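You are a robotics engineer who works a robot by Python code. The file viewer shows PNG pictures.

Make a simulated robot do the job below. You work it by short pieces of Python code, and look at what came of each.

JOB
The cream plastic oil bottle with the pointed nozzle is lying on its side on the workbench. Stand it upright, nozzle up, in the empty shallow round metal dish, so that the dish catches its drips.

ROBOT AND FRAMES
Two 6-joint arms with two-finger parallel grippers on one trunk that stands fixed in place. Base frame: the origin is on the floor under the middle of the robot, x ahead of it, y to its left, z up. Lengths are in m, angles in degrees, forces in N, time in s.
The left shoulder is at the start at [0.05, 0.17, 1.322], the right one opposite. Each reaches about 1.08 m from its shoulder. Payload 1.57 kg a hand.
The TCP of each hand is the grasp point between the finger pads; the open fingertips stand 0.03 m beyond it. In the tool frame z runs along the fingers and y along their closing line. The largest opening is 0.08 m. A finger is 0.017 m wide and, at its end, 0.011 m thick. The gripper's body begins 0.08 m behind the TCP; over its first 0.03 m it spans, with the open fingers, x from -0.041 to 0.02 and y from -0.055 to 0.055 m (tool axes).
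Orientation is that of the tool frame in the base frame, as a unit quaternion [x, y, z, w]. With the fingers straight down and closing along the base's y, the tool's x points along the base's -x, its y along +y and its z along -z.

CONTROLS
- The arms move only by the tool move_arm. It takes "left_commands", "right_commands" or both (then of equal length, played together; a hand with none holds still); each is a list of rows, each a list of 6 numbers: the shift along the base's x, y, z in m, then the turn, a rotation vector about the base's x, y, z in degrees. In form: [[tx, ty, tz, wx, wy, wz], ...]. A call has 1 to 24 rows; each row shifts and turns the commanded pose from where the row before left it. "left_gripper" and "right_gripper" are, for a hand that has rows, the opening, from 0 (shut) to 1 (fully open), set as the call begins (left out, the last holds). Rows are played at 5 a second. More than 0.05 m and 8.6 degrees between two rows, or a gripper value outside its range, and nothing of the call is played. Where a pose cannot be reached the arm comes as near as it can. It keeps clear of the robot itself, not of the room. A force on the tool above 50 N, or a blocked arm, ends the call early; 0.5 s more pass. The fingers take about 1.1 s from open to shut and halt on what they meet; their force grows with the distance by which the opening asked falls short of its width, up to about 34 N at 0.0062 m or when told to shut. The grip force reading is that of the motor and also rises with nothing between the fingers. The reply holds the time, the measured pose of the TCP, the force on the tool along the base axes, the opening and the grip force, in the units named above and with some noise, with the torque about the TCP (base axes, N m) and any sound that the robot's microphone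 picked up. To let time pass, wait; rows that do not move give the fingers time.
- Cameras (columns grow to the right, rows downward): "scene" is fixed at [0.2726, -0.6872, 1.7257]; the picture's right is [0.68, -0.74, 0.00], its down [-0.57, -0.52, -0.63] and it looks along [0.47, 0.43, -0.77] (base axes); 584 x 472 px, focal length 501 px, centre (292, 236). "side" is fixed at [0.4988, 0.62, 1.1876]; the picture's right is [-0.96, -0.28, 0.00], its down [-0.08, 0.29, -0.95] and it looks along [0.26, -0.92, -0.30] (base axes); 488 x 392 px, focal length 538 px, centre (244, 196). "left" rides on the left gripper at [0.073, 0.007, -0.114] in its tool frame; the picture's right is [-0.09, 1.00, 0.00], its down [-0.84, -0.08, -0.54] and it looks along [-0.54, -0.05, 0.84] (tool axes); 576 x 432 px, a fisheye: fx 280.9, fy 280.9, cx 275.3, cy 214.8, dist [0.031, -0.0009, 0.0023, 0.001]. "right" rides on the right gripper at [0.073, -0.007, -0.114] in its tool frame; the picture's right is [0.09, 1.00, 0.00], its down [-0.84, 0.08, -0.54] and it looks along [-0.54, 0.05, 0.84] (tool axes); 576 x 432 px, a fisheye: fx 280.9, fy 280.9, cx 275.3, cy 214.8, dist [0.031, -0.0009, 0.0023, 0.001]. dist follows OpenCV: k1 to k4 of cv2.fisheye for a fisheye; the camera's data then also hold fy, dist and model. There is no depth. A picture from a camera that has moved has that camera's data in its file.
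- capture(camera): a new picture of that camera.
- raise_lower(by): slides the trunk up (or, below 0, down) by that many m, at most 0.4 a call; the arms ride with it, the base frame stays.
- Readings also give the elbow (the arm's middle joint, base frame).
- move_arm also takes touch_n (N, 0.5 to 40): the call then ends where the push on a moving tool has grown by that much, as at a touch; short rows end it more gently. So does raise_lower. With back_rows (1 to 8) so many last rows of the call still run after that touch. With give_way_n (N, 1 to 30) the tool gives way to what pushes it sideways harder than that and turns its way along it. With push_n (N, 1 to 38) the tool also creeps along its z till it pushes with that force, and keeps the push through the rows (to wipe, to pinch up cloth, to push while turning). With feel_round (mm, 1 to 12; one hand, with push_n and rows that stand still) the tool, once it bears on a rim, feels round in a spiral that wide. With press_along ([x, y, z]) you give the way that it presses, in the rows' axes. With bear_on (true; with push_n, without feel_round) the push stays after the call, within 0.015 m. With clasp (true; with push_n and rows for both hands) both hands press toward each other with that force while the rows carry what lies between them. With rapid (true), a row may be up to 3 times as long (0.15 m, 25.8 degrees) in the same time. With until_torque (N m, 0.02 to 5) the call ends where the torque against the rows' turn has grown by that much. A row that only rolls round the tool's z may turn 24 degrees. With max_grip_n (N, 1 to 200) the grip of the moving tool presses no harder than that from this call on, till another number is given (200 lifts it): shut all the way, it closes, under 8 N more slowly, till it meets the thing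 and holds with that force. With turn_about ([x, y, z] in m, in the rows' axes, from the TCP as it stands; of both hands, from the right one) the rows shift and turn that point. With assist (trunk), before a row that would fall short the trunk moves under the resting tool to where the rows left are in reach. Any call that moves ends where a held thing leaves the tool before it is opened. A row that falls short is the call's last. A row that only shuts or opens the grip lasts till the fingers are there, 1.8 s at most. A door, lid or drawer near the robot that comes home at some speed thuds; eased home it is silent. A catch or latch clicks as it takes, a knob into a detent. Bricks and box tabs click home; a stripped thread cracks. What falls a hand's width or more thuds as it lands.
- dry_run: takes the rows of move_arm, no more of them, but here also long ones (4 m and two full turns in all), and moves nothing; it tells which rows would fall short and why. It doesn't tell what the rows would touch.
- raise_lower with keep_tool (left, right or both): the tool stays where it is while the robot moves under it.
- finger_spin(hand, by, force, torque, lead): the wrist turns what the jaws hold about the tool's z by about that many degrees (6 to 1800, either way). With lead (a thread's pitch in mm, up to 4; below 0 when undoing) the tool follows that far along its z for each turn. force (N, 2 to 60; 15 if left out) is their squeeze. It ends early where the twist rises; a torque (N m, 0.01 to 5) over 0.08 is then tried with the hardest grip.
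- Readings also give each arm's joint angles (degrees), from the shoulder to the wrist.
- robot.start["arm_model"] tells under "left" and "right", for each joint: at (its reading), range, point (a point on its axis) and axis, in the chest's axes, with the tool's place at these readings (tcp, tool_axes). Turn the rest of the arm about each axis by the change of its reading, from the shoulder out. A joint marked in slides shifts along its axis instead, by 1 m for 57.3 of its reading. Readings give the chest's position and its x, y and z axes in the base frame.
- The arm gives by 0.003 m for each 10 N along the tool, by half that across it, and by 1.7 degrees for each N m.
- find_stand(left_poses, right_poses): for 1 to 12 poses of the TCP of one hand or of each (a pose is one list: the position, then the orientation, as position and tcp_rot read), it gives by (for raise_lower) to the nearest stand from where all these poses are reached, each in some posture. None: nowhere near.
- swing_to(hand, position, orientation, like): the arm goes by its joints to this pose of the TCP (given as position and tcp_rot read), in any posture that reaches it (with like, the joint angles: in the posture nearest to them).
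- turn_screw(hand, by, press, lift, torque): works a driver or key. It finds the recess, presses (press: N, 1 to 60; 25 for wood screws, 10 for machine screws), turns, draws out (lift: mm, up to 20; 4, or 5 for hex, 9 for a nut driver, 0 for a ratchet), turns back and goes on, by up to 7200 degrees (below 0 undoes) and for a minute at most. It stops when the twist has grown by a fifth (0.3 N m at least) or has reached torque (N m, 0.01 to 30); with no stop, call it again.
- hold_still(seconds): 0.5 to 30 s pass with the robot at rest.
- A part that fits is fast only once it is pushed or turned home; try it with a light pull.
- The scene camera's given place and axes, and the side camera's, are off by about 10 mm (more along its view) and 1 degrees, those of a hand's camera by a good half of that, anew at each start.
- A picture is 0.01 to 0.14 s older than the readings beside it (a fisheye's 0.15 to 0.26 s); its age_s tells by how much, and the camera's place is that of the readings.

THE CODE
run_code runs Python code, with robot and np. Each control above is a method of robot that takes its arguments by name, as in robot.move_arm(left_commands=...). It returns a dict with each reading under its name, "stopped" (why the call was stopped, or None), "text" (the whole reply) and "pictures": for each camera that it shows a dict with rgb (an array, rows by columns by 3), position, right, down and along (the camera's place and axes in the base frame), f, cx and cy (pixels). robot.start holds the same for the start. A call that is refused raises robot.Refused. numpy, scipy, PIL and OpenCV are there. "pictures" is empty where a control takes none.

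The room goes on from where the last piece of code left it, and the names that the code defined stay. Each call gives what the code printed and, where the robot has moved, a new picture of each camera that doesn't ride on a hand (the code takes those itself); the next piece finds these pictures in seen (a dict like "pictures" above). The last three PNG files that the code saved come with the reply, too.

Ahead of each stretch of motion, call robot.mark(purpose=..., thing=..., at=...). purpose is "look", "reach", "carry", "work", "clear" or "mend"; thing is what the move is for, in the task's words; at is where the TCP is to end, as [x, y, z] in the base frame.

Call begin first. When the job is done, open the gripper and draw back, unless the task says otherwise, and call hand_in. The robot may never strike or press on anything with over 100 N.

Request:
begin()

```text
The code runs in /workdir/runs/start0.
clock: 0.0
left_position: [0.7926, 0.1688, 1.1014]
left_tcp_rot: [0.0, 1.0, 0.0, 0.0]
left_contact_force: [-0.8, -0.4, 0.3]
left_ft_torque: [-0.01, 0.01, 0.01]
left_grip_width: 0.0799
left_grasp_force: 0.1
left_joint angles: [0.0, 0.0, 9.3, 10.3, 0.0, -90.0, 0.0]
left_elbow: [0.6919, 0.1732, 1.3212]
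right_position: [0.4628, -0.5341, 1.1006]
right_tcp_rot: [0.0, 1.0, -0.001, 0.0]
right_contact_force: [-0.4, -0.1, 0.1]
right_ft_torque: [0.01, -0.01, 0.02]
right_grip_width: 0.0801
right_grasp_force: 0.1
right_joint angles: [41.4, 0.0, 6.0, 2.5, -0.1, -90.0, -41.4]
right_elbow: [0.3875, -0.465, 1.3196]
trunk travel left (down, up): [-0.827, 0.143]
chest position: [0.0011, -0.0005, 1.3216]
chest axes: [[1.0, -0.0002, -0.0005], [0.0002, 1.0, 0.0005], [0.0005, -0.0005, 1.0]]
at 0 s; pictures: scene, side
```

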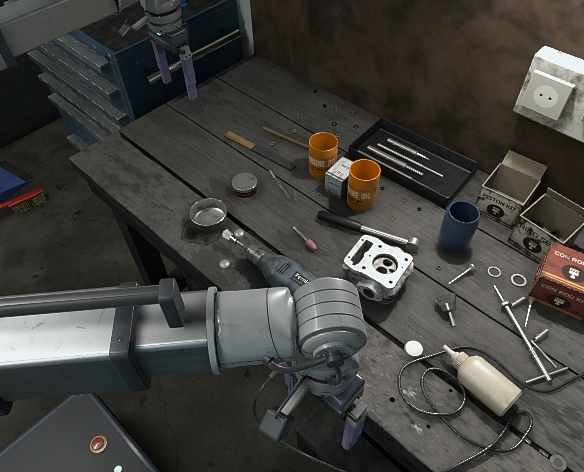

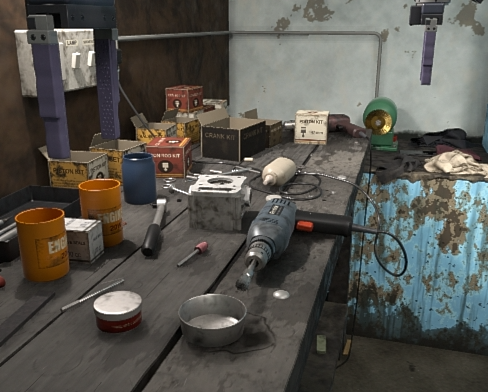

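```python
from PIL import Image
import cv2, json
print(robot.start.keys())
print(robot.start['arm_model'])
P={}
for c in ['scene','side','left','right']:
    r=robot.capture(camera=c)
    P[c]=r['pictures'][c]
    print(c,{k:v for k,v in P[c].items() if k!='rgb'})
def crop(p,box,s,name):
    im=Image.fromarray(np.asarray(p['rgb']).astype(np.uint8)).crop(box)
    im=im.resize((im.width*s,im.height*s),Image.BICUBIC); im.save(name)
crop(P['scene'],(380,290,584,472),5,'a.png')
crop(P['right'],(0,0,576,432),2,'b.png')
crop(P['left'],(0,0,576,432),2,'c.png')
```

```text
dict_keys(['stopped', 'text', 'clock', 'left_position', 'left_tcp_rot', 'left_contact_force', 'left_ft_torque', 'left_grip_width', 'left_grasp_force', 'left_joint angles', 'left_elbow', 'right_position', 'right_tcp_rot', 'right_contact_force', 'right_ft_torque', 'right_grip_width', 'right_grasp_force', 'right_joint angles', 'right_elbow', 'trunk travel left (down, up)', 'chest position', 'chest axes', 'pictures', 'arm_model'])
{'left': {'at': [0.0, 0.0, 9.29, 10.33, 0.0, -90.01, 0.0], 'range': [[-107.0, 107.0], [0.0, 0.0], [0.0, 14.0], [0.0, 14.0], [-164.0, 164.0], [-115.0, 115.0], [-172.0, 172.0]], 'point': [[0.0494, 0.1706, -0.1094], [0.0493, 0.1707, 0.0006], [0.4915, 0.1707, 0.0009], [0.6919, 0.1707, 0.001], [0.6919, 0.1707, 0.001], [0.7919, 0.1707, 0.001], [0.7919, 0.1706, -0.064]], 'axis': [[-0.0005, 0.0005, 1.0], [0.0, 0.0, 0.0], [1.0, 0.0, 0.0005], [1.0, 0.0, 0.0005], [-1.0, 0.0, -0.0005], [0.0, -1.0, 0.0005], [-0.0004, 0.0005, 1.0]], 'slides': [False, False, True, True, False, False, False], 'tcp': [0.792, 0.1706, -0.219], 'tool_axes': [[-1.0, 0.0, -0.0004], [0.0, 1.0, -0.0005], [0.0004, -0.0005, -1.0]]}, 'right': {'at': [41.41, 0.0, 6.0, 2.54, -0.08, -89.95, -41.38], 'range': [[-107.0, 107.0], [0.0, 0.0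], [0.0, 14.0], [0.0, 14.0], [-164.0, 164.0], [-115.0, 115.0], [-172.0, 172.0]], 'point': [[0.0494, -0.1694, -0.1092], [0.0493, -0.1693, 0.0008], [0.3379, -0.4238, 0.0011], [0.3862, -0.4664, 0.0011], [0.3862, -0.4664, 0.0011], [0.4612, -0.5326, 0.0012], [0.4612, -0.5327, -0.0638]], 'axis': [[0.0005, -0.0005, -1.0], [0.0, 0.0, 0.0], [0.75, -0.6615, 0.0007], [0.75, -0.6615, 0.0007], [0.75, -0.6615, 0.0007], [-0.6615, -0.75, 0.0014], [0.0002, -0.0021, -1.0]], 'slides': [False, False, True, True, False, False, False], 'tcp': [0.4612, -0.533, -0.2188], 'tool_axes': [[-1.0, 0.0005, -0.0002], [0.0005, 1.0, -0.0021], [0.0002, -0.0021, -1.0]]}}
scene {'position': array([ 0.2726, -0.6872,  1.7257]), 'right': array([ 0.6768, -0.7361,  0.    ]), 'down': array([-0.57  , -0.5241, -0.6328]), 'along': array([ 0.4658,  0.4283, -0.7743]), 'f': 500.9, 'cx': 292.0, 'cy': 236.0, 'age_s': 0.034}
side {'position': array([0.4988, 0.62  , 1.1876]), 'right': array([-0.9612, -0.2759,  0.    ]), 'down': array([-0.083 ,  0.2893, -0.9536]), 'along': array([ 0.2631, -0.9166, -0.301 ]), 'f': 538.5, 'cx': 244.0, 'cy': 196.0, 'age_s': 0.022}
left {'position': array([0.7195, 0.1767, 1.2151]), 'right': array([0.0914, 0.9958, 0.0022]), 'down': array([ 0.8368, -0.0781,  0.5419]), 'along': array([ 0.5398, -0.0477, -0.8404]), 'f': 280.9, 'cx': 275.3, 'cy': 214.8, 'fy': 280.9, 'dist': array([ 0.031 , -0.0009,  0.0023,  0.001 ]), 'model': 'fisheye', 'age_s': 0.203}
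right {'position': array([ 0.3881, -0.5416,  1.2156]), 'right': array([-0.0916,  0.9958, -0.0019]), 'down': array([0.8372, 0.078 , 0.5412]), 'along': array([ 0.5391,  0.048 , -0.8409]), 'f': 280.9, 'cx': 275.3, 'cy': 214.8, 'fy': 280.9, 'dist': array([ 0.031 , -0.0009,  0.0023,  0.001 ]), 'model': 'fisheye', 'age_s': 0.217}
at 0 s; pictures: a.png, b.png, c.png
```

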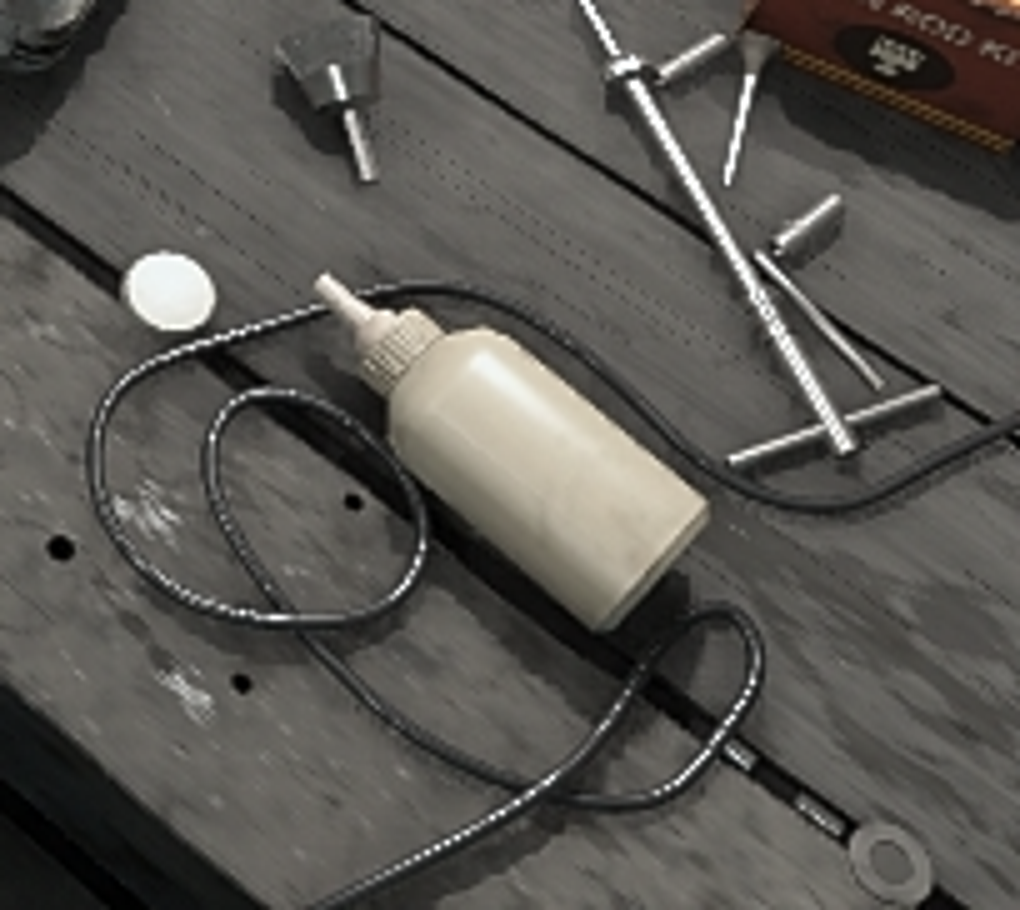

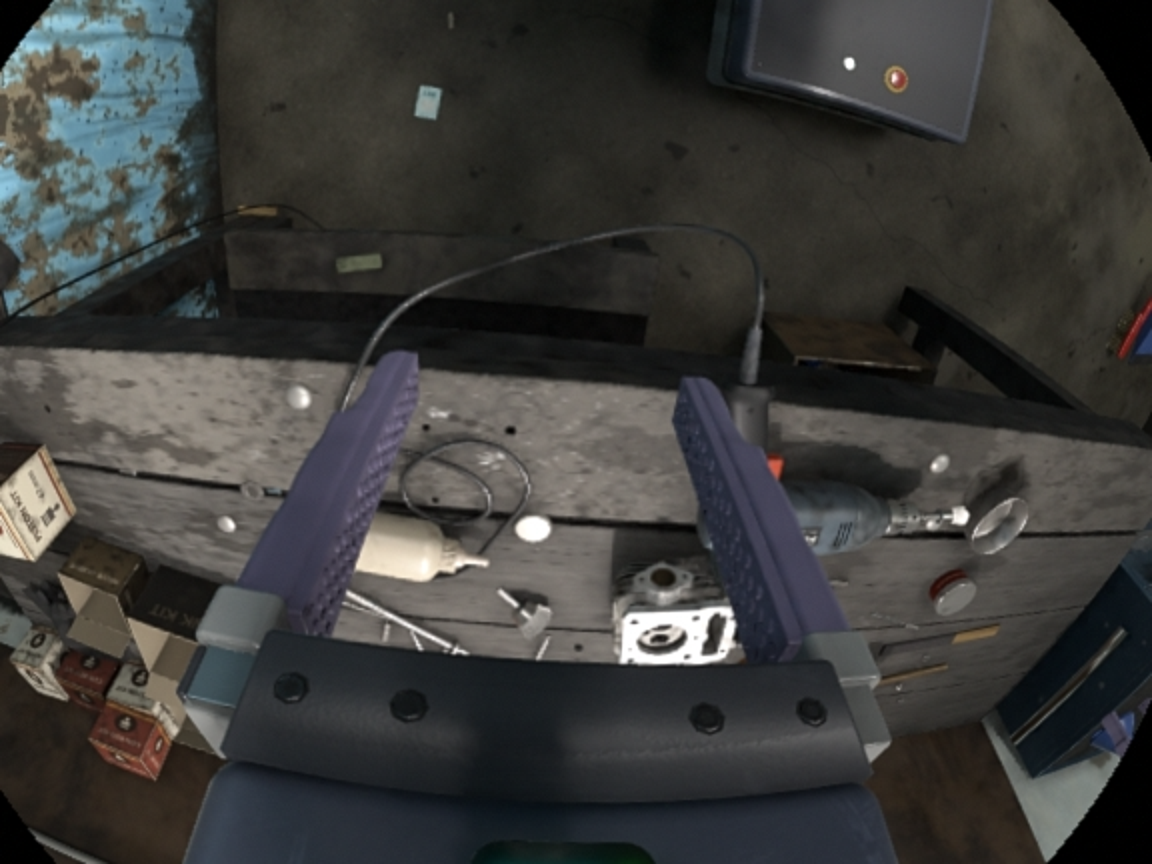

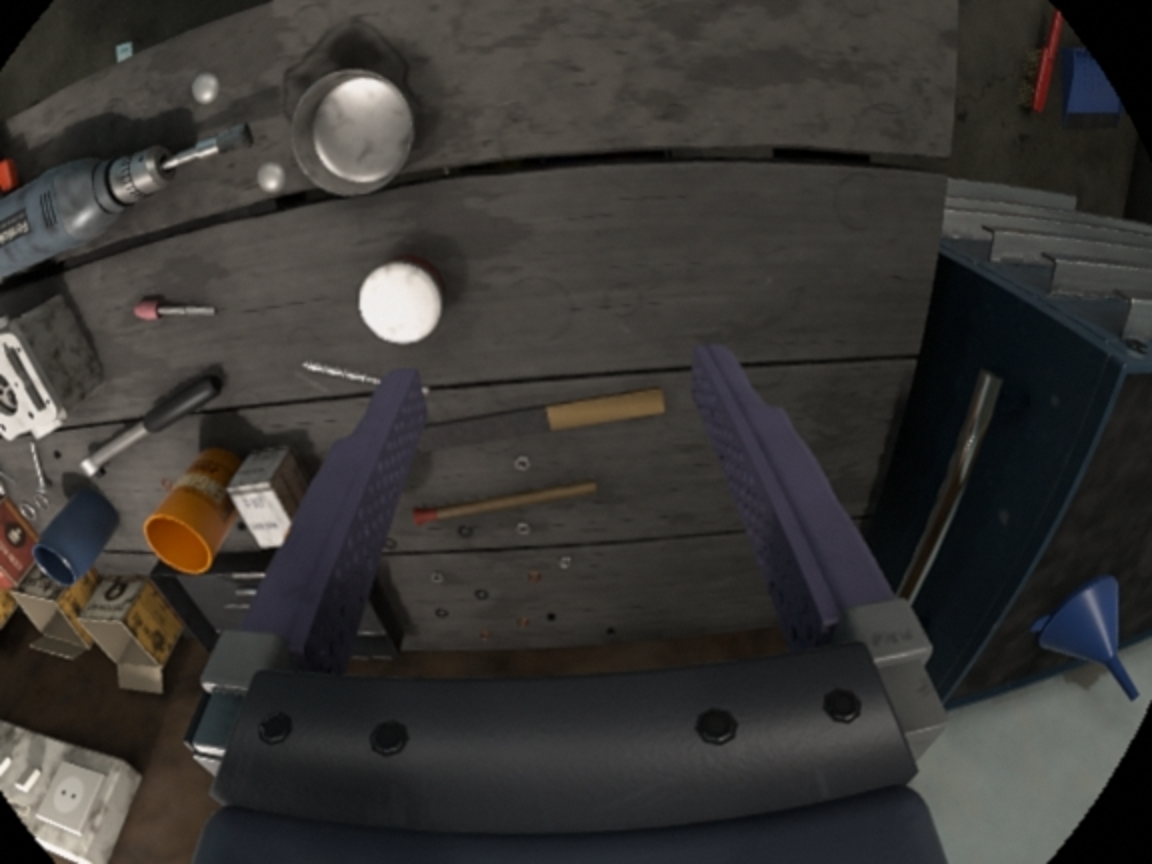

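```python
crop(P['side'],(160,130,360,360),5,'a.png')
crop(P['scene'],(170,150,330,290),6,'b.png')
crop(P['right'],(160,195,310,315),7,'c.png')
```

```text
at 0 s; pictures: a.png, b.png, c.png
```

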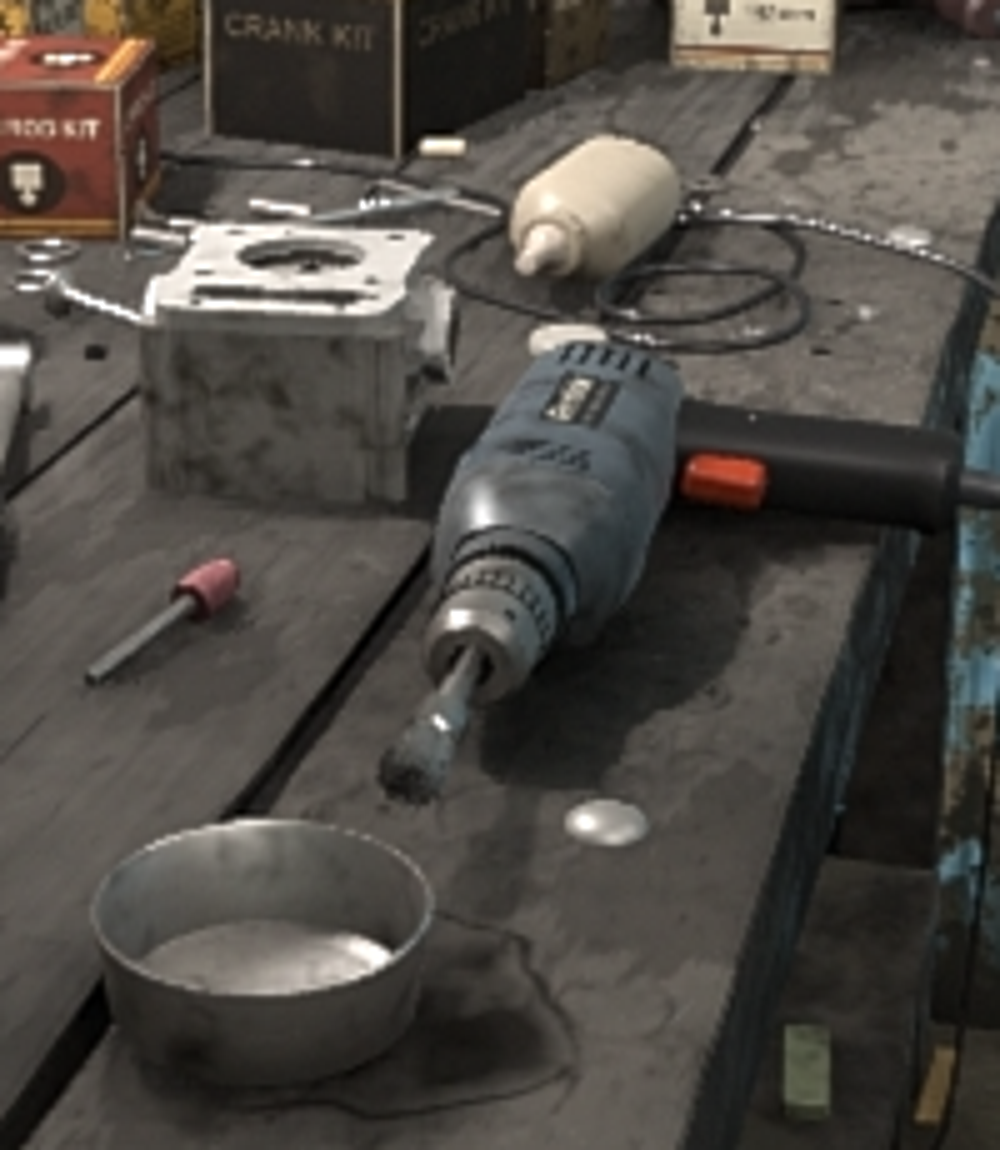

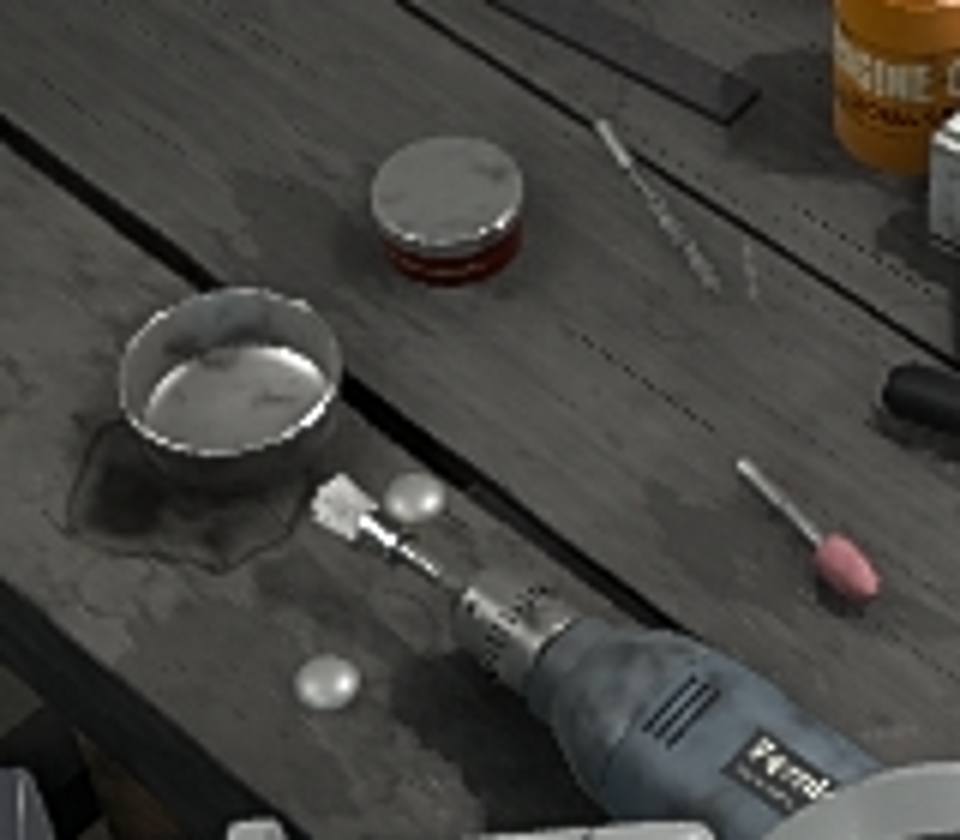

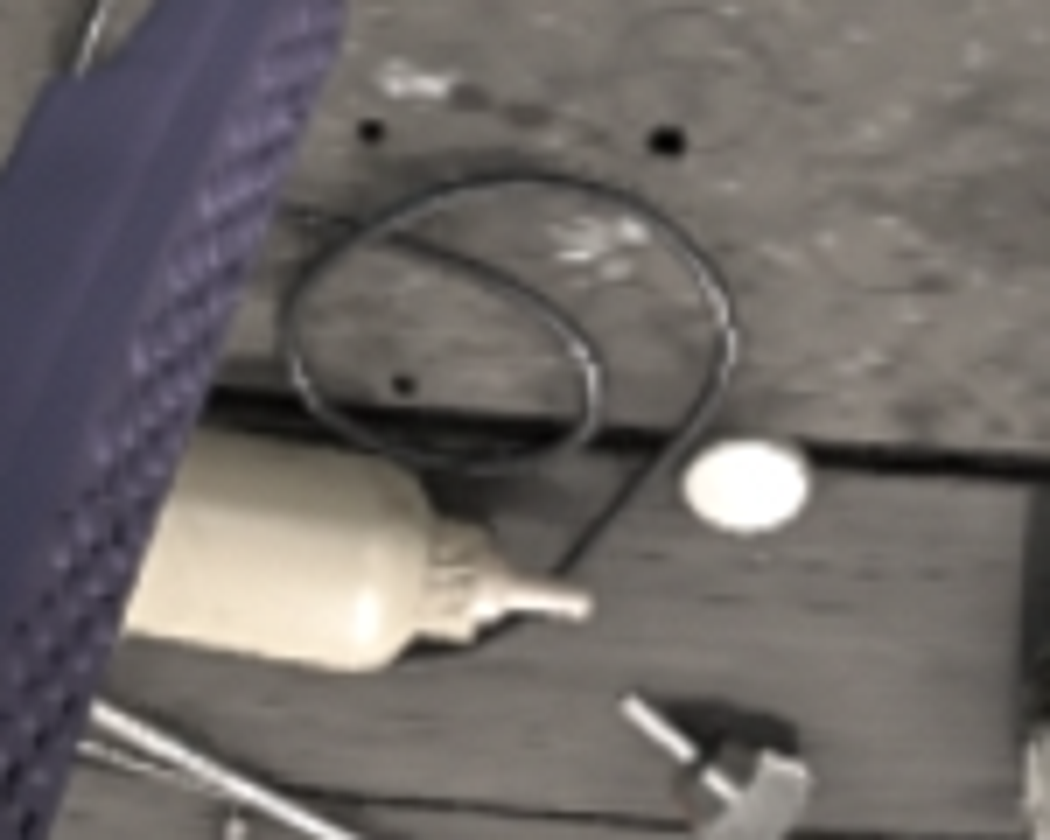

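```python
from scipy.spatial.transform import Rotation as R
from scipy.optimize import least_squares
def Rc(p):
    M=np.array([p['right'],p['down'],p['along']]).T
    u,s,v=np.linalg.svd(M); return u@v
def proj(p,X,d=None):
    X=np.atleast_2d(X); M=Rc(p); t=np.array(p['position'],float)
    if d is not None:
        t=t+M@d[:3]; M=M@R.from_rotvec(d[3:]).as_matrix()
    c=(X-t)@M
    if p.get('model')=='fisheye':
        r=np.hypot(c[:,0],c[:,1]); th=np.arctan2(r,c[:,2]); k=p['dist']
        td=th*(1+k[0]*th**2+k[1]*th**4+k[2]*th**6+k[3]*th**8)
        return np.c_[p['cx']+p['f']*td*c[:,0]/r, p['cy']+p['f']*td*c[:,1]/r]
    return np.c_[p['cx']+p['f']*c[:,0]/c[:,2], p['cy']+p['f']*c[:,1]/c[:,2]]
def ray(p,uv,d=None):
    M=Rc(p); t=np.array(p['position'],float)
    if d is not None:
        t=t+M@d[:3]; M=M@R.from_rotvec(d[3:]).as_matrix()
    x=(uv[0]-p['cx'])/p['f']; y=(uv[1]-p['cy'])/p['f']
    if p.get('model')=='fisheye':
        td=np.hypot(x,y); th=td; k=p['dist']
        for i in range(30): th=td/(1+k[0]*th**2+k[1]*th**4+k[2]*th**6+k[3]*th**8)
        v=np.array([np.sin(th)*x/td,np.sin(th)*y/td,np.cos(th)])
    else:
        v=np.array([x,y,1.]); v/=np.linalg.norm(v)
    return t,M@v
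def onz(p,uv,z,d=None):
    t,v=ray(p,uv,d); return t+v*(z-t[2])/v[2]
s6=lambda u,v:(170+u/6,150+v/6); s5=lambda u,v:(380+u/5,290+v/5); d5=lambda u,v:(160+u/5,130+v/5); h2=lambda u,v:(u/2,v/2); r7=lambda u,v:(160+u/7,195+v/7)
obs={
'dome1':dict(scene=s6(327,682),side=d5(606,822),left=h2(205,88),right=h2(939,463)),
'dome2':dict(scene=s6(414,497),left=h2(271,177)),
'pink':dict(scene=s6(846,566),side=d5(208,586),left=h2(147,310)),
'pinkend':dict(scene=s6(742,463),side=d5(90,678),left=h2(214,311)),
'tin':dict(scene=s6(447,193),side=(118,301.5),left=h2(400,302),right=h2(956,597)),
'dish':dict(scene=s6(231,371),side=d5(263,903),left=h2(353,132),right=h2(999,527)),
'cap':dict(scene=s5(169,291),right=r7(746,486),side=d5(568,338)),
'tip':dict(scene=s5(322,279),right=r7(592,605),side=d5(524,266)),
'hA':dict(scene=s5(61,547),right=r7(667,141),side=d5(821,351)),
'hB':dict(scene=s5(242,683),right=r7(371,130)),
'hC':dict(scene=s5(353,501),right=r7(403,384)),
}
cams=['scene','side','left','right']
def tri(o,D=None):
    A=np.zeros((3,3));b=np.zeros(3)
    for c,uv in o.items():
        t,v=ray(P[c],uv,None if D is None else D[c.split('_')[0]]); Q=np.eye(3)-np.outer(v,v); A+=Q;b+=Q@t
    return np.linalg.solve(A,b)
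def BA(obs):
    names=list(obs)
    x0=np.r_[np.zeros(24),np.concatenate([tri(obs[n]) for n in names])]
    sig=np.r_[[.006,.006,.01,.01,.01,.01]*2,[.0035,.0035,.005,.006,.006,.006]*2]
    def res(x):
        out=[x[:24]/sig]
        for i,n in enumerate(names):
            for c,uv in obs[n].items():
                j=cams.index(c.split('_')[0])
                out.append((proj(P[c],x[24+3*i:27+3*i],x[6*j:6*j+6])[0]-uv)/0.6)
        return np.concatenate(out)
    s=least_squares(res,x0)
    D={c:s.x[6*j:6*j+6] for j,c in enumerate(cams)}
    X={n:s.x[24+3*i:27+3*i] for i,n in enumerate(names)}
    C=np.sqrt(np.diag(np.linalg.inv(s.jac.T@s.jac)))
    print('cost',s.cost,len(s.fun)-len(x0))
    for c in cams: print(c,np.round(D[c][:3],4),np.round(np.degrees(D[c][3:]),2))
    for i,n in enumerate(names): print(n,np.round(X[n],4),np.round(C[24+3*i:27+3*i],4),np.round(tri(obs[n]),4))
    return D,X
D,X=BA(obs)
```

```text
cost 11.55747590220418 33
scene [-0.006  -0.0018  0.0136] [ 0.37 -1.18 -0.02]
side [-0.0079  0.0073  0.0014] [-0.17 -0.29  0.14]
left [-0.0021  0.0021 -0.0004] [-0.06  0.1  -0.14]
right [-0.0012 -0.0021 -0.0076] [ 0.07  0.23 -0.18]
dome1 [ 0.6564 -0.0853  0.7956] [0.0033 0.0033 0.0045] [ 0.657  -0.0996  0.794 ]
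dome2 [ 0.7406 -0.0426  0.7973] [0.0035 0.0033 0.0049] [ 0.7503 -0.0565  0.7762]
pink [ 0.8249 -0.1983  0.8063] [0.0039 0.0034 0.0048] [ 0.8291 -0.2218  0.7988]
pinkend [ 0.8405 -0.1289  0.8   ] [0.0039 0.0034 0.0048] [ 0.8457 -0.151   0.7915]
tin [0.8498 0.0512 0.8263] [0.0038 0.0033 0.0047] [0.8539 0.0365 0.8222]
dish [0.7204 0.0403 0.827 ] [0.0033 0.0033 0.0044] [0.7231 0.026  0.8241]
cap [ 0.7707 -0.5234  0.8015] [0.0045 0.0038 0.0056] [ 0.7669 -0.5407  0.8098]
tip [ 0.8038 -0.5666  0.8217] [0.0047 0.0039 0.0056] [ 0.7997 -0.5834  0.8298]
hA [ 0.6587 -0.553   0.7956] [0.0041 0.0038 0.0058] [ 0.6549 -0.5687  0.8049]
hB [ 0.6624 -0.6304  0.7954] [0.0051 0.0042 0.008 ] [ 0.7129 -0.6527  0.7111]
hC [ 0.7476 -0.6233  0.7962] [0.0056 0.0042 0.0076] [ 0.7988 -0.644   0.7291]
at 0 s; pictures: none, as the robot has not moved
```

```python
for z in (0.822,0.826):
  print(z)
  for n,uv in dict(b1=(711,505),b2=(597,632),s1=(495,331),s2=(388,440),tip=(322,279),c1=(416,309),c2=(360,372)).items():
    print(n,np.round(onz(P['scene'],s5(*uv),z,D['scene']),4))
for n,uv in dict(a=(350,672),b=(130,636),c=(380,460),d=(200,432)).items():
    print(n,np.round(onz(P['right'],r7(*uv),0.824,D['right']),4))
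for c,pts in dict(scene=[s6(120,378),s6(342,362),s6(235,287),s6(222,455)],side=[d5(92,912),d5(435,902),d5(262,819),d5(255,996)],left=[h2(293,130),h2(414,132),h2(355,69),h2(352,195)]).items():
    Q=np.array([onz(P[c],uv,0.827,D[c]) for uv in pts])
    s=least_squares(lambda x:np.hypot(Q[:,0]-x[0],Q[:,1]-x[1])-x[2],[.72,.04,.04]); print(c,s.x,s.fun)
# orthophoto
def ortho(p,d,z,xr,yr,res,name):
    xs=np.arange(xr[1],xr[0],-res); ys=np.arange(yr[1],yr[0],-res)
    YY,XX=np.meshgrid(ys,xs)
    uv=proj(p,np.c_[XX.ravel(),YY.ravel(),np.full(XX.size,z)],d)-0.5
    im=cv2.remap(np.asarray(p['rgb']).astype(np.uint8),uv[:,0].reshape(XX.shape).astype(np.float32),uv[:,1].reshape(XX.shape).astype(np.float32),cv2.INTER_CUBIC)
    for x in np.arange(np.ceil(xr[0]*10)/10,xr[1],.1):
        r=int((xr[1]-x)/res); cv2.line(im,(0,r),(im.shape[1],r),(0,160,0),1); cv2.putText(im,'%.1f'%x,(2,r-2),0,.45,(0,255,0))
    for y in np.arange(np.ceil(yr[0]*10)/10,yr[1],.1):
        r=int((yr[1]-y)/res); cv2.line(im,(r,0),(r,im.shape[0]),(0,160,0),1); cv2.putText(im,'%.1f'%y,(r+2,12),0,.45,(0,255,0))
    Image.fromarray(im).save(name)
ortho(P['scene'],D['scene'],0.795,(0.5,1.35),(-0.95,0.45),0.001,'a.png')
crop(P['scene'],(0,0,584,472),2,'b.png')
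crop(P['side'],(0,0,488,392),2,'c.png')
```

```text
0.822
b1 [ 0.8223 -0.7208  0.822 ]
b2 [ 0.7518 -0.7135  0.822 ]
s1 [ 0.8301 -0.6278  0.822 ]
s2 [ 0.7639 -0.6213  0.822 ]
tip [ 0.8039 -0.5673  0.822 ]
c1 [ 0.8176 -0.6008  0.822 ]
c2 [ 0.7803 -0.5991  0.822 ]
0.826
b1 [ 0.8199 -0.7206  0.826 ]
b2 [ 0.7497 -0.7133  0.826 ]
s1 [ 0.8276 -0.628   0.826 ]
s2 [ 0.7617 -0.6216  0.826 ]
tip [ 0.8016 -0.5678  0.826 ]
c1 [ 0.8152 -0.6011  0.826 ]
c2 [ 0.7781 -0.5994  0.826 ]
a [ 0.8416 -0.6389  0.824 ]
b [ 0.8364 -0.7081  0.824 ]
c [ 0.7517 -0.6256  0.824 ]
d [ 0.7479 -0.6765  0.824 ]
scene [0.72133482 0.04068803 0.04510819] [-0.00066546 -0.00063619  0.0006411   0.00066056]
side [0.71983882 0.0391976  0.04478083] [-0.00046339 -0.0004354   0.00042269  0.0004761 ]
left [0.720951   0.03992492 0.04409636] [-0.00010322 -0.00010698  0.00010972  0.00010048]
at 0 s; pictures: a.png, b.png, c.png
```

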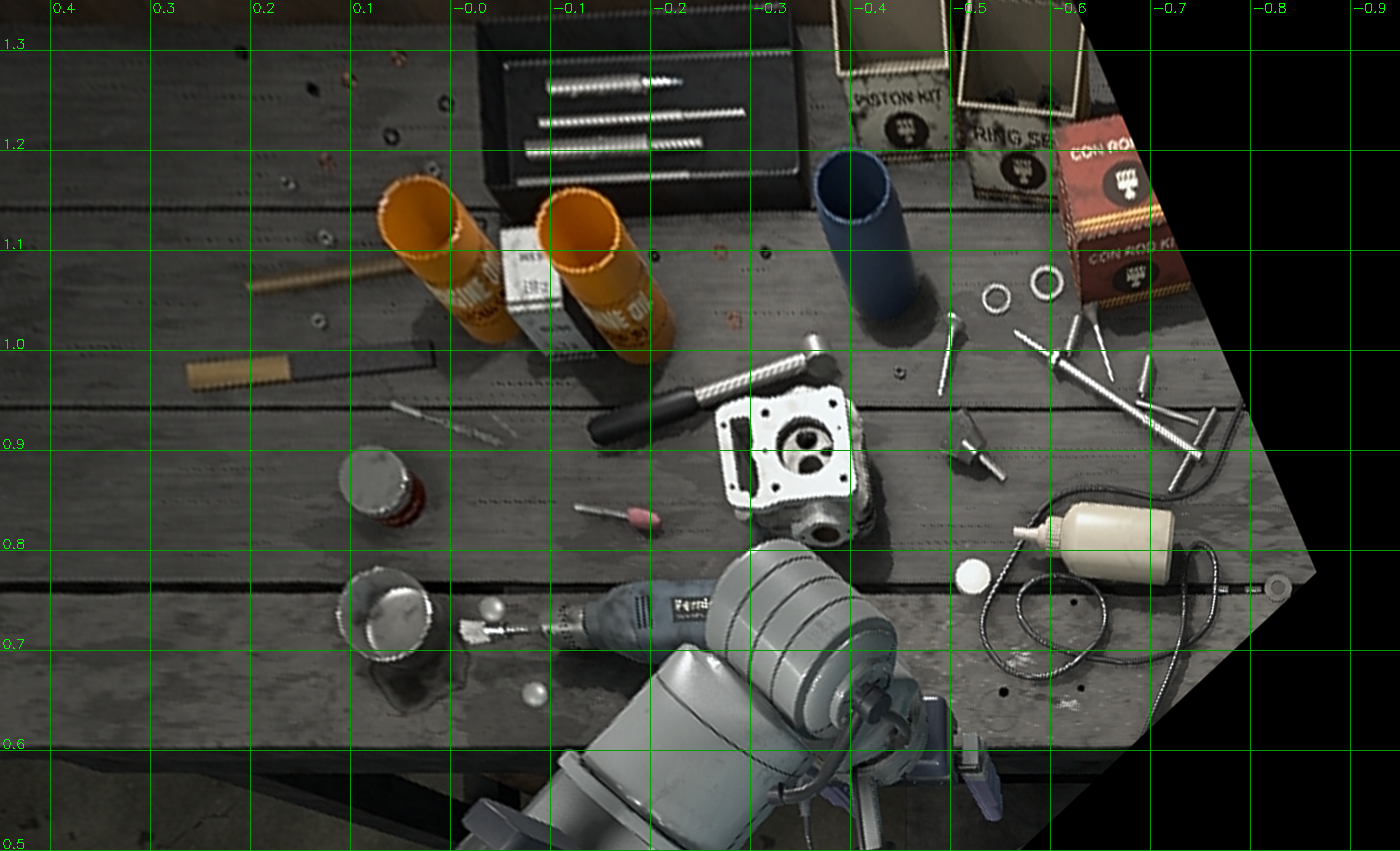

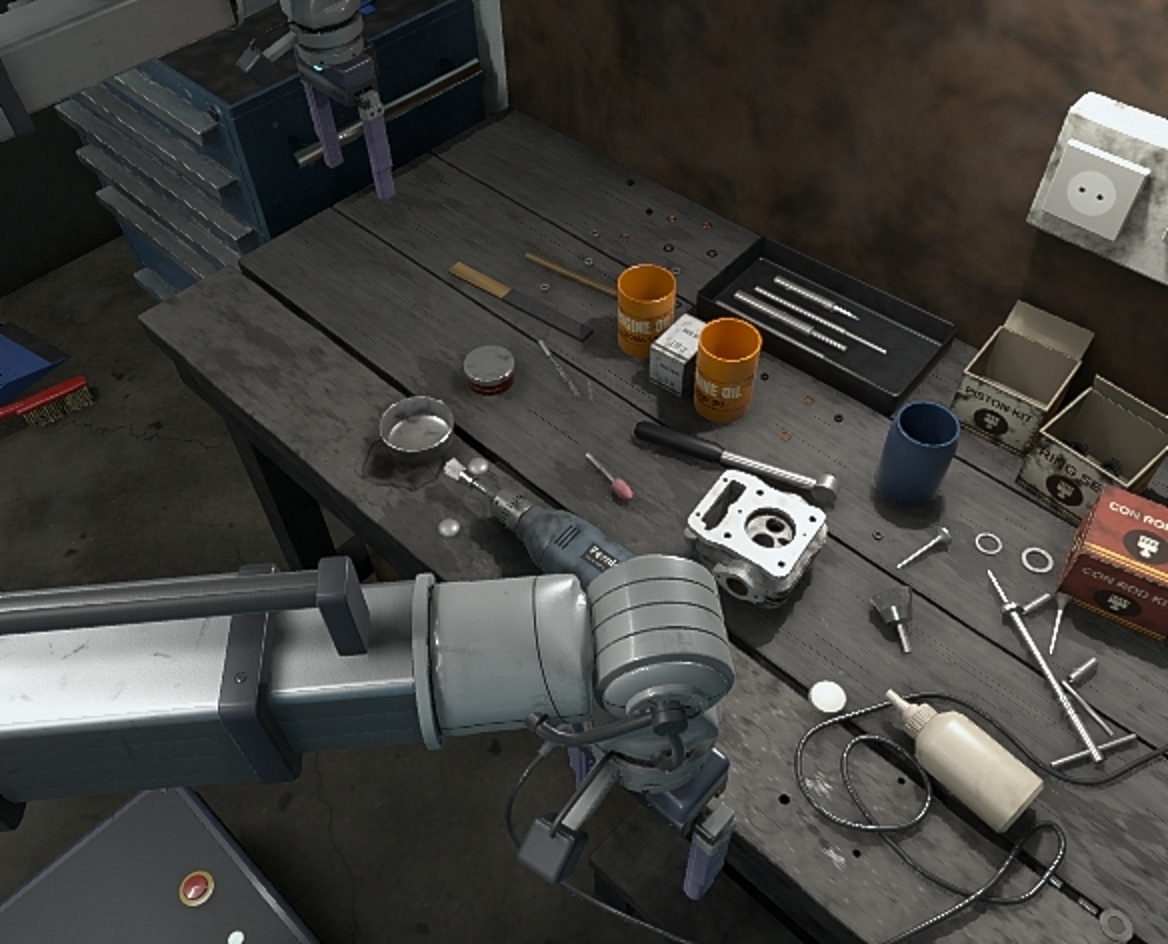

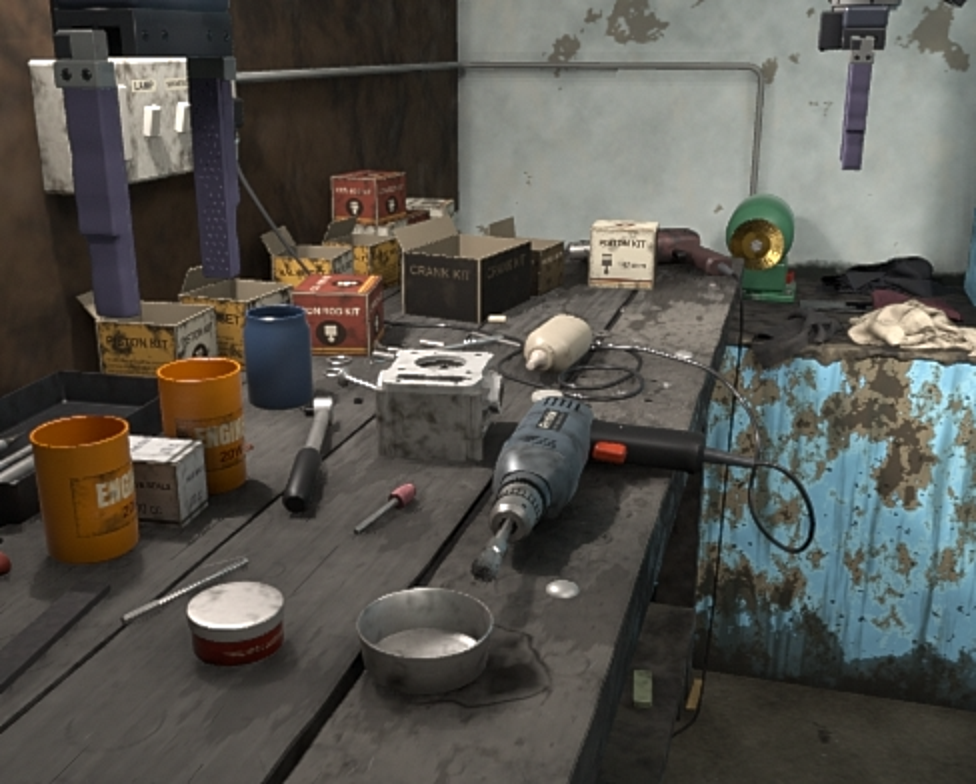

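```python
def linedist(t,v,B,a):
    n=np.cross(v,a); n/=np.linalg.norm(n); return abs((t-B)@n)
edges=[('scene',s5(*u)) for u in [(520,349),(600,412),(690,486),(410,465),(490,537),(580,619)]]+[('right',r7(*u)) for u in [(135,636),(240,655),(340,671),(210,433),(300,443),(360,453)]]+[('side',d5(*u)) for u in [(545,172),(580,146),(630,260),(665,226)]]
def fb(x):
    B=np.array([x[0],-0.717,x[1]]); a=np.array([np.sin(x[2]),np.cos(x[2]),0])
    o=[linedist(*ray(P[c],uv,D[c]),B,a)-x[3] for c,uv in edges]
    w=X['tip']-B; o+=list(w-a*(w@a))
    return o
s=least_squares(fb,[.787,.824,.1,.03]); print(s.x,np.degrees(s.x[2]),np.round(s.fun,4))
def Rtool(z,x):
    z=np.array(z,float); z/=np.linalg.norm(z); x=np.array(x,float); x-=z*(x@z); x/=np.linalg.norm(x)
    return R.from_matrix(np.c_[x,np.cross(z,x),z])
a=np.array([np.sin(s.x[2]),np.cos(s.x[2]),0]); up=np.array([0,0,1.])
phi=np.radians(45)
Rg=Rtool(-np.sin(phi)*a-np.cos(phi)*up,-a)
B0=np.array([s.x[0],-0.717,s.x[1]])
pg=B0+a*0.070+up*0.008
R0=R.from_quat(robot.start['right_tcp_rot']); p0=np.array(robot.start['right_position'])
pre=pg-Rg.apply([0,0,0.10])
print(pg,pre)
r=robot.dry_run(right_commands=[list(pre-p0)+list(np.degrees((Rg*R0.inv()).as_rotvec())),list(pg-pre)+[0,0,0]]); print(r['text'])
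r=robot.dry_run(right_commands=[[0,0,-0.04,0,0,0]]*4); print(r['text'])
r=robot.dry_run(right_commands=[[0,0,-0.04,0,0,0]]*4,left_commands=[[0,0,-0.04,0,0,0]]*4); print(r['text'])
print(robot.find_stand(right_poses=[list(pg)+list(Rg.as_quat())]))
```

```text
[0.78718489 0.82227843 0.10177074 0.03096976] 5.831033737608521 [-0.0016 -0.0007 -0.0005 -0.0002  0.0002  0.001   0.0011  0.001   0.0005
 -0.0006  0.0011  0.0012 -0.0004  0.0004 -0.0003 -0.0021  0.0012 -0.0001
 -0.0005]
[ 0.79429655 -0.64736219  0.83027843] [ 0.80148041 -0.57701738  0.90098911]
right hand would fall short: row 1, 2 (row 1: the arm can't take that pose from this posture; short by 0.393 m and 93.0 degrees; no clear posture reaches the last pose from here; with assist the robot looks for a place from which the rows are in reach)
right hand would fall short: row 1, 2, 3, 4 (row 1: the arm can't take that pose from this posture; short by 0.039 m and 0.0 degrees; no clear posture reaches the last pose from here; with assist the robot looks for a place from which the rows are in reach)
left hand would fall short: row 1, 2, 3, 4 (row 1: the arm can't take that pose from this posture; short by 0.039 m and 0.0 degrees; no clear posture reaches the last pose from here; with assist the robot looks for a place from which the rows are in reach)
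right hand would fall short: row 1, 2, 3, 4 (row 1: the arm can't take that pose from this posture; short by 0.039 m and 0.0 degrees; no clear posture reaches the last pose from here; with assist the robot looks for a place from which the rows are in reach)
{'stopped': None, 'text': 'by: None', 'by': None, 'pictures': {}}
at 0 s; pictures: scene, side
```

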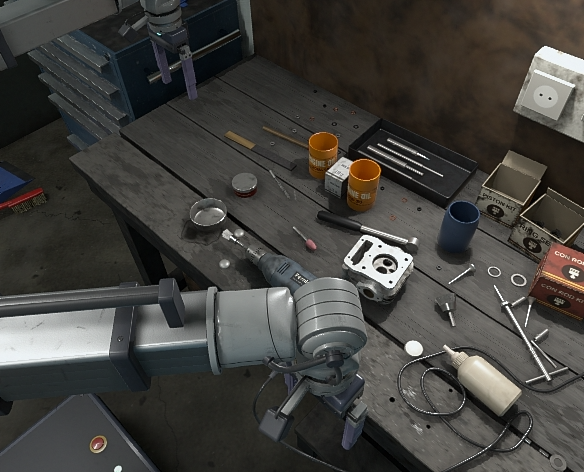

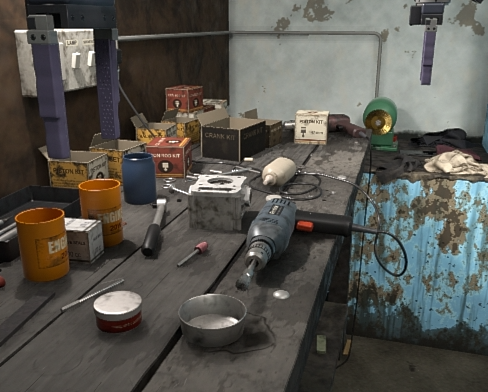

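```python
AM=robot.start['arm_model']
def fk(h,q,chest):
    m=AM[h]; T=np.eye(4); pts=[]
    for i in range(7):
        ax=np.array(m['axis'][i]); pt=np.array(m['point'][i]); dq=q[i]-m['at'][i]
        Ti=np.eye(4)
        if np.linalg.norm(ax)>0:
            ax=ax/np.linalg.norm(ax)
            if m['slides'][i]: Ti[:3,3]=ax*dq/57.3
            else:
                M=R.from_rotvec(ax*np.radians(dq)).as_matrix(); Ti[:3,:3]=M; Ti[:3,3]=pt-M@pt
        T=T@Ti; pts.append(T[:3,:3]@pt+T[:3,3]+chest)
    return T[:3,:3]@np.array(m['tcp'])+T[:3,3]+chest, R.from_matrix(T[:3,:3]@np.array(m['tool_axes']).T), np.array(pts)
ch0=np.array(robot.start['chest position'])
def ik(h,p,Rt,q0):
    def un(x): return [x[0],0,x[1]/2,x[1]/2,x[2],x[3],x[4]]
    def f(x):
        pp,RR,_=fk(h,un(x),ch0+[0,0,x[5]/57.3]); return np.r_[pp-p,0.3*(RR*Rt.inv()).as_rotvec()]
    s=least_squares(f,[q0[0],q0[2]+q0[3],q0[4],q0[5],q0[6],0])
    return np.array(un(s.x)),s.x[5]/57.3,np.abs(s.fun).max()
q0=robot.start['right_joint angles']
qg,dzg,e=ik('right',pg,Rg,q0); print(np.round(qg,1),dzg,e)
for psi in (0,20,40,60,90):
    hd=np.array([np.cos(np.radians(psi)),np.sin(np.radians(psi)),0])
    Rf=Rtool(np.cos(phi)*hd-np.sin(phi)*up,-up)
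    pf=np.array([.721,.04,.797+.07])-hd*0.008
    q,dz,e=ik('right',pf,Rf,q0); print(psi,np.round(q,1),round(dz,4),round(e,5),np.degrees((Rf*Rg.inv()).magnitude()))
r=robot.dry_run(right_commands=[list(pg-[0,0,dzg]-p0)+list(np.degrees((Rg*R0.inv()).as_rotvec()))]); print(r)
for dz in (-.002,-.005,-.01,-.02,.01):
    print(dz,robot.dry_run(right_commands=[[0,0,dz,0,0,0]])['text'])
print(robot.dry_run(left_commands=[[-.33,0,0,0,0,0]])['text'])
print(robot.dry_run(left_commands=[[-.36,0.15,0,0,0,20]])['text'])
```

```text
[  23.     0.    12.2   12.2  -43.7  -78.  -102.4] -0.33713113135749045 3.270187085568921e-07
0 [-22.5   0.    4.3   4.3 -20.9 -49.2  30.3] -0.3 0.0 116.69252386067376
20 [-16.6   0.    4.    4.    3.5 -45.1  -4.8] -0.3 0.0 106.38800747179005
40 [-10.9   0.    4.4   4.4  26.  -51.9 -38.2] -0.3 0.0 98.12631637242674
60 [ -6.6   0.    5.5   5.5  38.8 -65.1 -62.3] -0.3001 0.0 92.51202103054993
90 [ -4.    0.    7.8   7.8  45.  -87.2 -87.2] -0.3001 0.0 90.1482293124562
{'stopped': None, 'text': "right hand would fall short: row 1 (row 1: the arm can't take that pose from this posture; short by 0.346 m and 91.0 degrees; no clear posture reaches the last pose from here; with assist the robot looks for a place from which the rows are in reach)", 'right hand would fall short': "row 1 (row 1: the arm can't take that pose from this posture; short by 0.346 m and 91.0 degrees; no clear posture reaches the last pose from here; with assist the robot looks for a place from which the rows are in reach)", 'pictures': {}}
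-0.002 every row is in reach
-0.005 right hand would fall short: row 1 (row 1: the arm can't take that pose from this posture; short by 0.005 m and 0.0 degrees; no clear posture reaches the last pose from here; with assist the robot looks for a place from which the rows are in reach)
-0.01 right hand would fall short: row 1 (row 1: the arm can't take that pose from this posture; short by 0.01 m and 0.0 degrees; no clear posture reaches the last pose from here; with assist the robot looks for a place from which the rows are in reach)
-0.02 right hand would fall short: row 1 (row 1: the arm can't take that pose from this posture; short by 0.02 m and 0.0 degrees; no clear posture reaches the last pose from here; with assist the robot looks for a place from which the rows are in reach)
0.01 right hand would fall short: row 1 (row 1: the arm can't take that pose from this posture; short by 0.01 m and 0.0 degrees; no clear posture reaches the last pose from here; with assist the robot looks for a place from which the rows are in reach)
every row is in reach
every row is in reach
at 0 s; pictures: scene, side
```

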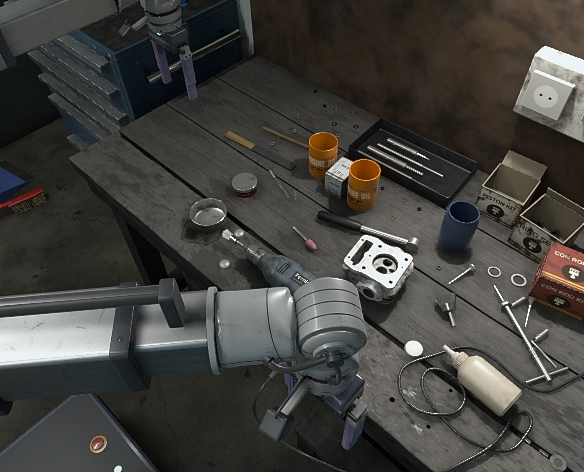

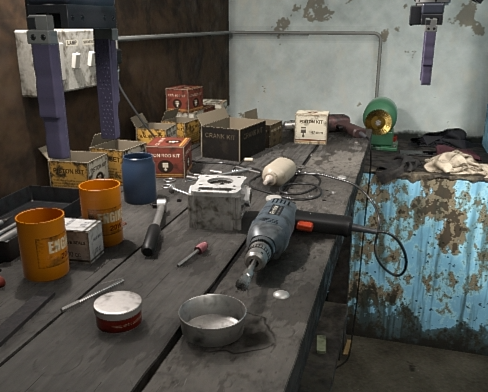

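```python
def prof(n,ramp=3):
    w=np.array([min(1,(i+0.7)/ramp,(n-i-0.3)/ramp) for i in range(n)]); return np.cumsum(w)/w.sum()
def rows_from(p,Rr,poses):
    rows=[]
    for pp,RR in poses:
        rows.append([float(v) for v in np.r_[pp-p,np.degrees((RR*Rr.inv()).as_rotvec())]]); p,Rr=pp,RR
    A=np.array(rows); print('max step',np.linalg.norm(A[:,:3],axis=1).max().round(4),np.linalg.norm(A[:,3:],axis=1).max().round(2))
    return rows
LW=0.22
def wrist_path(p,Rr,p1,R1,n):
    # wrist centre goes straight and level, the tool turns on the way
    w0=p-Rr.apply([0,0,LW]); w1=p1-R1.apply([0,0,LW]); w1[2]=w0[2]
    rv=(R1*Rr.inv()).as_rotvec(); out=[]
    for t in prof(n):
        RR=R.from_rotvec(rv*t)*Rr; out.append((w0+(w1-w0)*t+RR.apply([0,0,LW]),RR))
    return out
n=15
poses=wrist_path(p0,R0,pg,Rg,n)
rr=rows_from(p0,R0,poses)
ll=[[float(-0.31*d),0,0,0,0,0] for d in np.diff(np.r_[0,prof(n)])]
q=q0
for pp,RR in poses:
    q,dz,e=ik('right',pp,RR,q); print(np.round(pp,3),np.round(q,1),round(dz,4))
print(robot.dry_run(right_commands=rr,left_commands=ll)['text'])
```

```text
max step 0.0357 7.53
[ 0.467 -0.536  1.101] [ 40.9   0.    4.4   4.4  -1.  -90.1 -42.4] -0.0022
[ 0.477 -0.54   1.101] [ 39.7   0.    4.7   4.7  -3.2 -90.3 -44.9] -0.0022
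[ 0.493 -0.547  1.102] [ 37.9   0.    5.2   5.2  -6.8 -90.5 -48.8] -0.0022
[ 0.513 -0.557  1.104] [ 36.    0.    5.8   5.8 -10.7 -90.6 -53.4] -0.0022
[ 0.534 -0.566  1.108] [ 34.3   0.    6.4   6.4 -14.6 -90.4 -58.2] -0.0023
[ 0.557 -0.577  1.112] [ 32.6   0.    7.    7.  -18.4 -90.  -63. ] -0.0023
[ 0.582 -0.587  1.117] [ 31.1   0.    7.7   7.7 -22.2 -89.4 -68. ] -0.0023
[ 0.608 -0.598  1.123] [ 29.7   0.    8.3   8.3 -25.9 -88.4 -73. ] -0.0023
[ 0.637 -0.608  1.129] [ 28.3   0.    9.    9.  -29.4 -87.2 -78.1] -0.0023
[ 0.667 -0.618  1.136] [ 27.1   0.    9.6   9.6 -32.8 -85.7 -83.2] -0.0023
[ 0.699 -0.628  1.144] [ 25.9   0.   10.3  10.3 -36.  -84.  -88.4] -0.0023
[ 0.733 -0.636  1.152] [ 24.8   0.   11.   11.  -39.1 -82.  -93.5] -0.0024
[ 0.765 -0.642  1.159] [ 23.8   0.   11.6  11.6 -41.6 -79.9 -98.2] -0.0024
[ 0.786 -0.646  1.163] [  23.2    0.    12.    12.   -43.1  -78.6 -101.1] -0.0024
[ 0.794 -0.647  1.165] [  23.     0.    12.2   12.2  -43.7  -78.  -102.4] -0.0024
every row is in reach
at 0 s; pictures: scene, side
```

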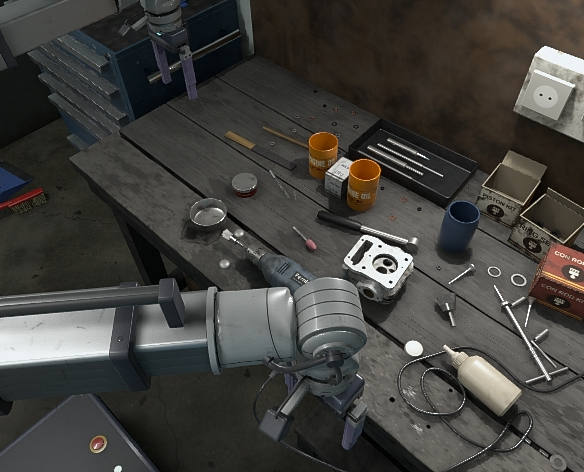

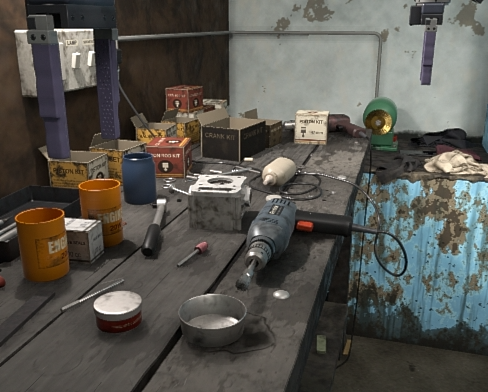

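```python
robot.mark(purpose="reach",thing="cream plastic oil bottle",at=[float(v) for v in pg])
r=robot.move_arm(right_commands=rr,left_commands=ll,right_gripper=1.0); print(r['text'])
for c in ('right','left'):
    P[c+'_1']=robot.capture(camera=c)['pictures'][c]
crop(P['right_1'],(0,0,576,432),2,'a.png');crop(P['left_1'],(0,0,576,432),2,'b.png')
```

```text
clock: 4.2
left_position: [0.4829, 0.1692, 1.1015]
left_tcp_rot: [0.0, 1.0, 0.001, 0.0]
left_contact_force: [0.9, 0.5, -1.3]
left_ft_torque: [0.0, 0.02, 0.05]
left_grip_width: 0.0799
left_grasp_force: 0.0
left_joint angles: [-0.1, 0.0, 0.4, 1.4, 0.0, -90.0, 0.0]
left_elbow: [0.3831, 0.1677, 1.3211]
right_position: [0.7949, -0.6466, 1.165]
right_tcp_rot: [-0.617, 0.687, -0.258, -0.284]
right_contact_force: [0.2, 0.5, 0.9]
right_ft_torque: [-0.05, -0.01, 0.03]
right_grip_width: 0.0801
right_grasp_force: 0.0
right_joint angles: [23.0, 0.0, 13.6, 10.8, -43.9, -78.1, -101.9]
right_elbow: [0.7143, -0.4531, 1.3216]
left joints allow a turn about the tool's z of: [170.0, -170.0]
right joints allow a turn about the tool's z of: [270.0, -70.0]
trunk travel left (down, up): [-0.827, 0.143]
chest position: [0.0011, -0.0005, 1.3216]
chest axes: [[1.0, 0.0, -0.0006], [0.0, 1.0, 0.0005], [0.0006, -0.0005, 1.0]]
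at 4 s; pictures: scene, side, a.png, b.png
```

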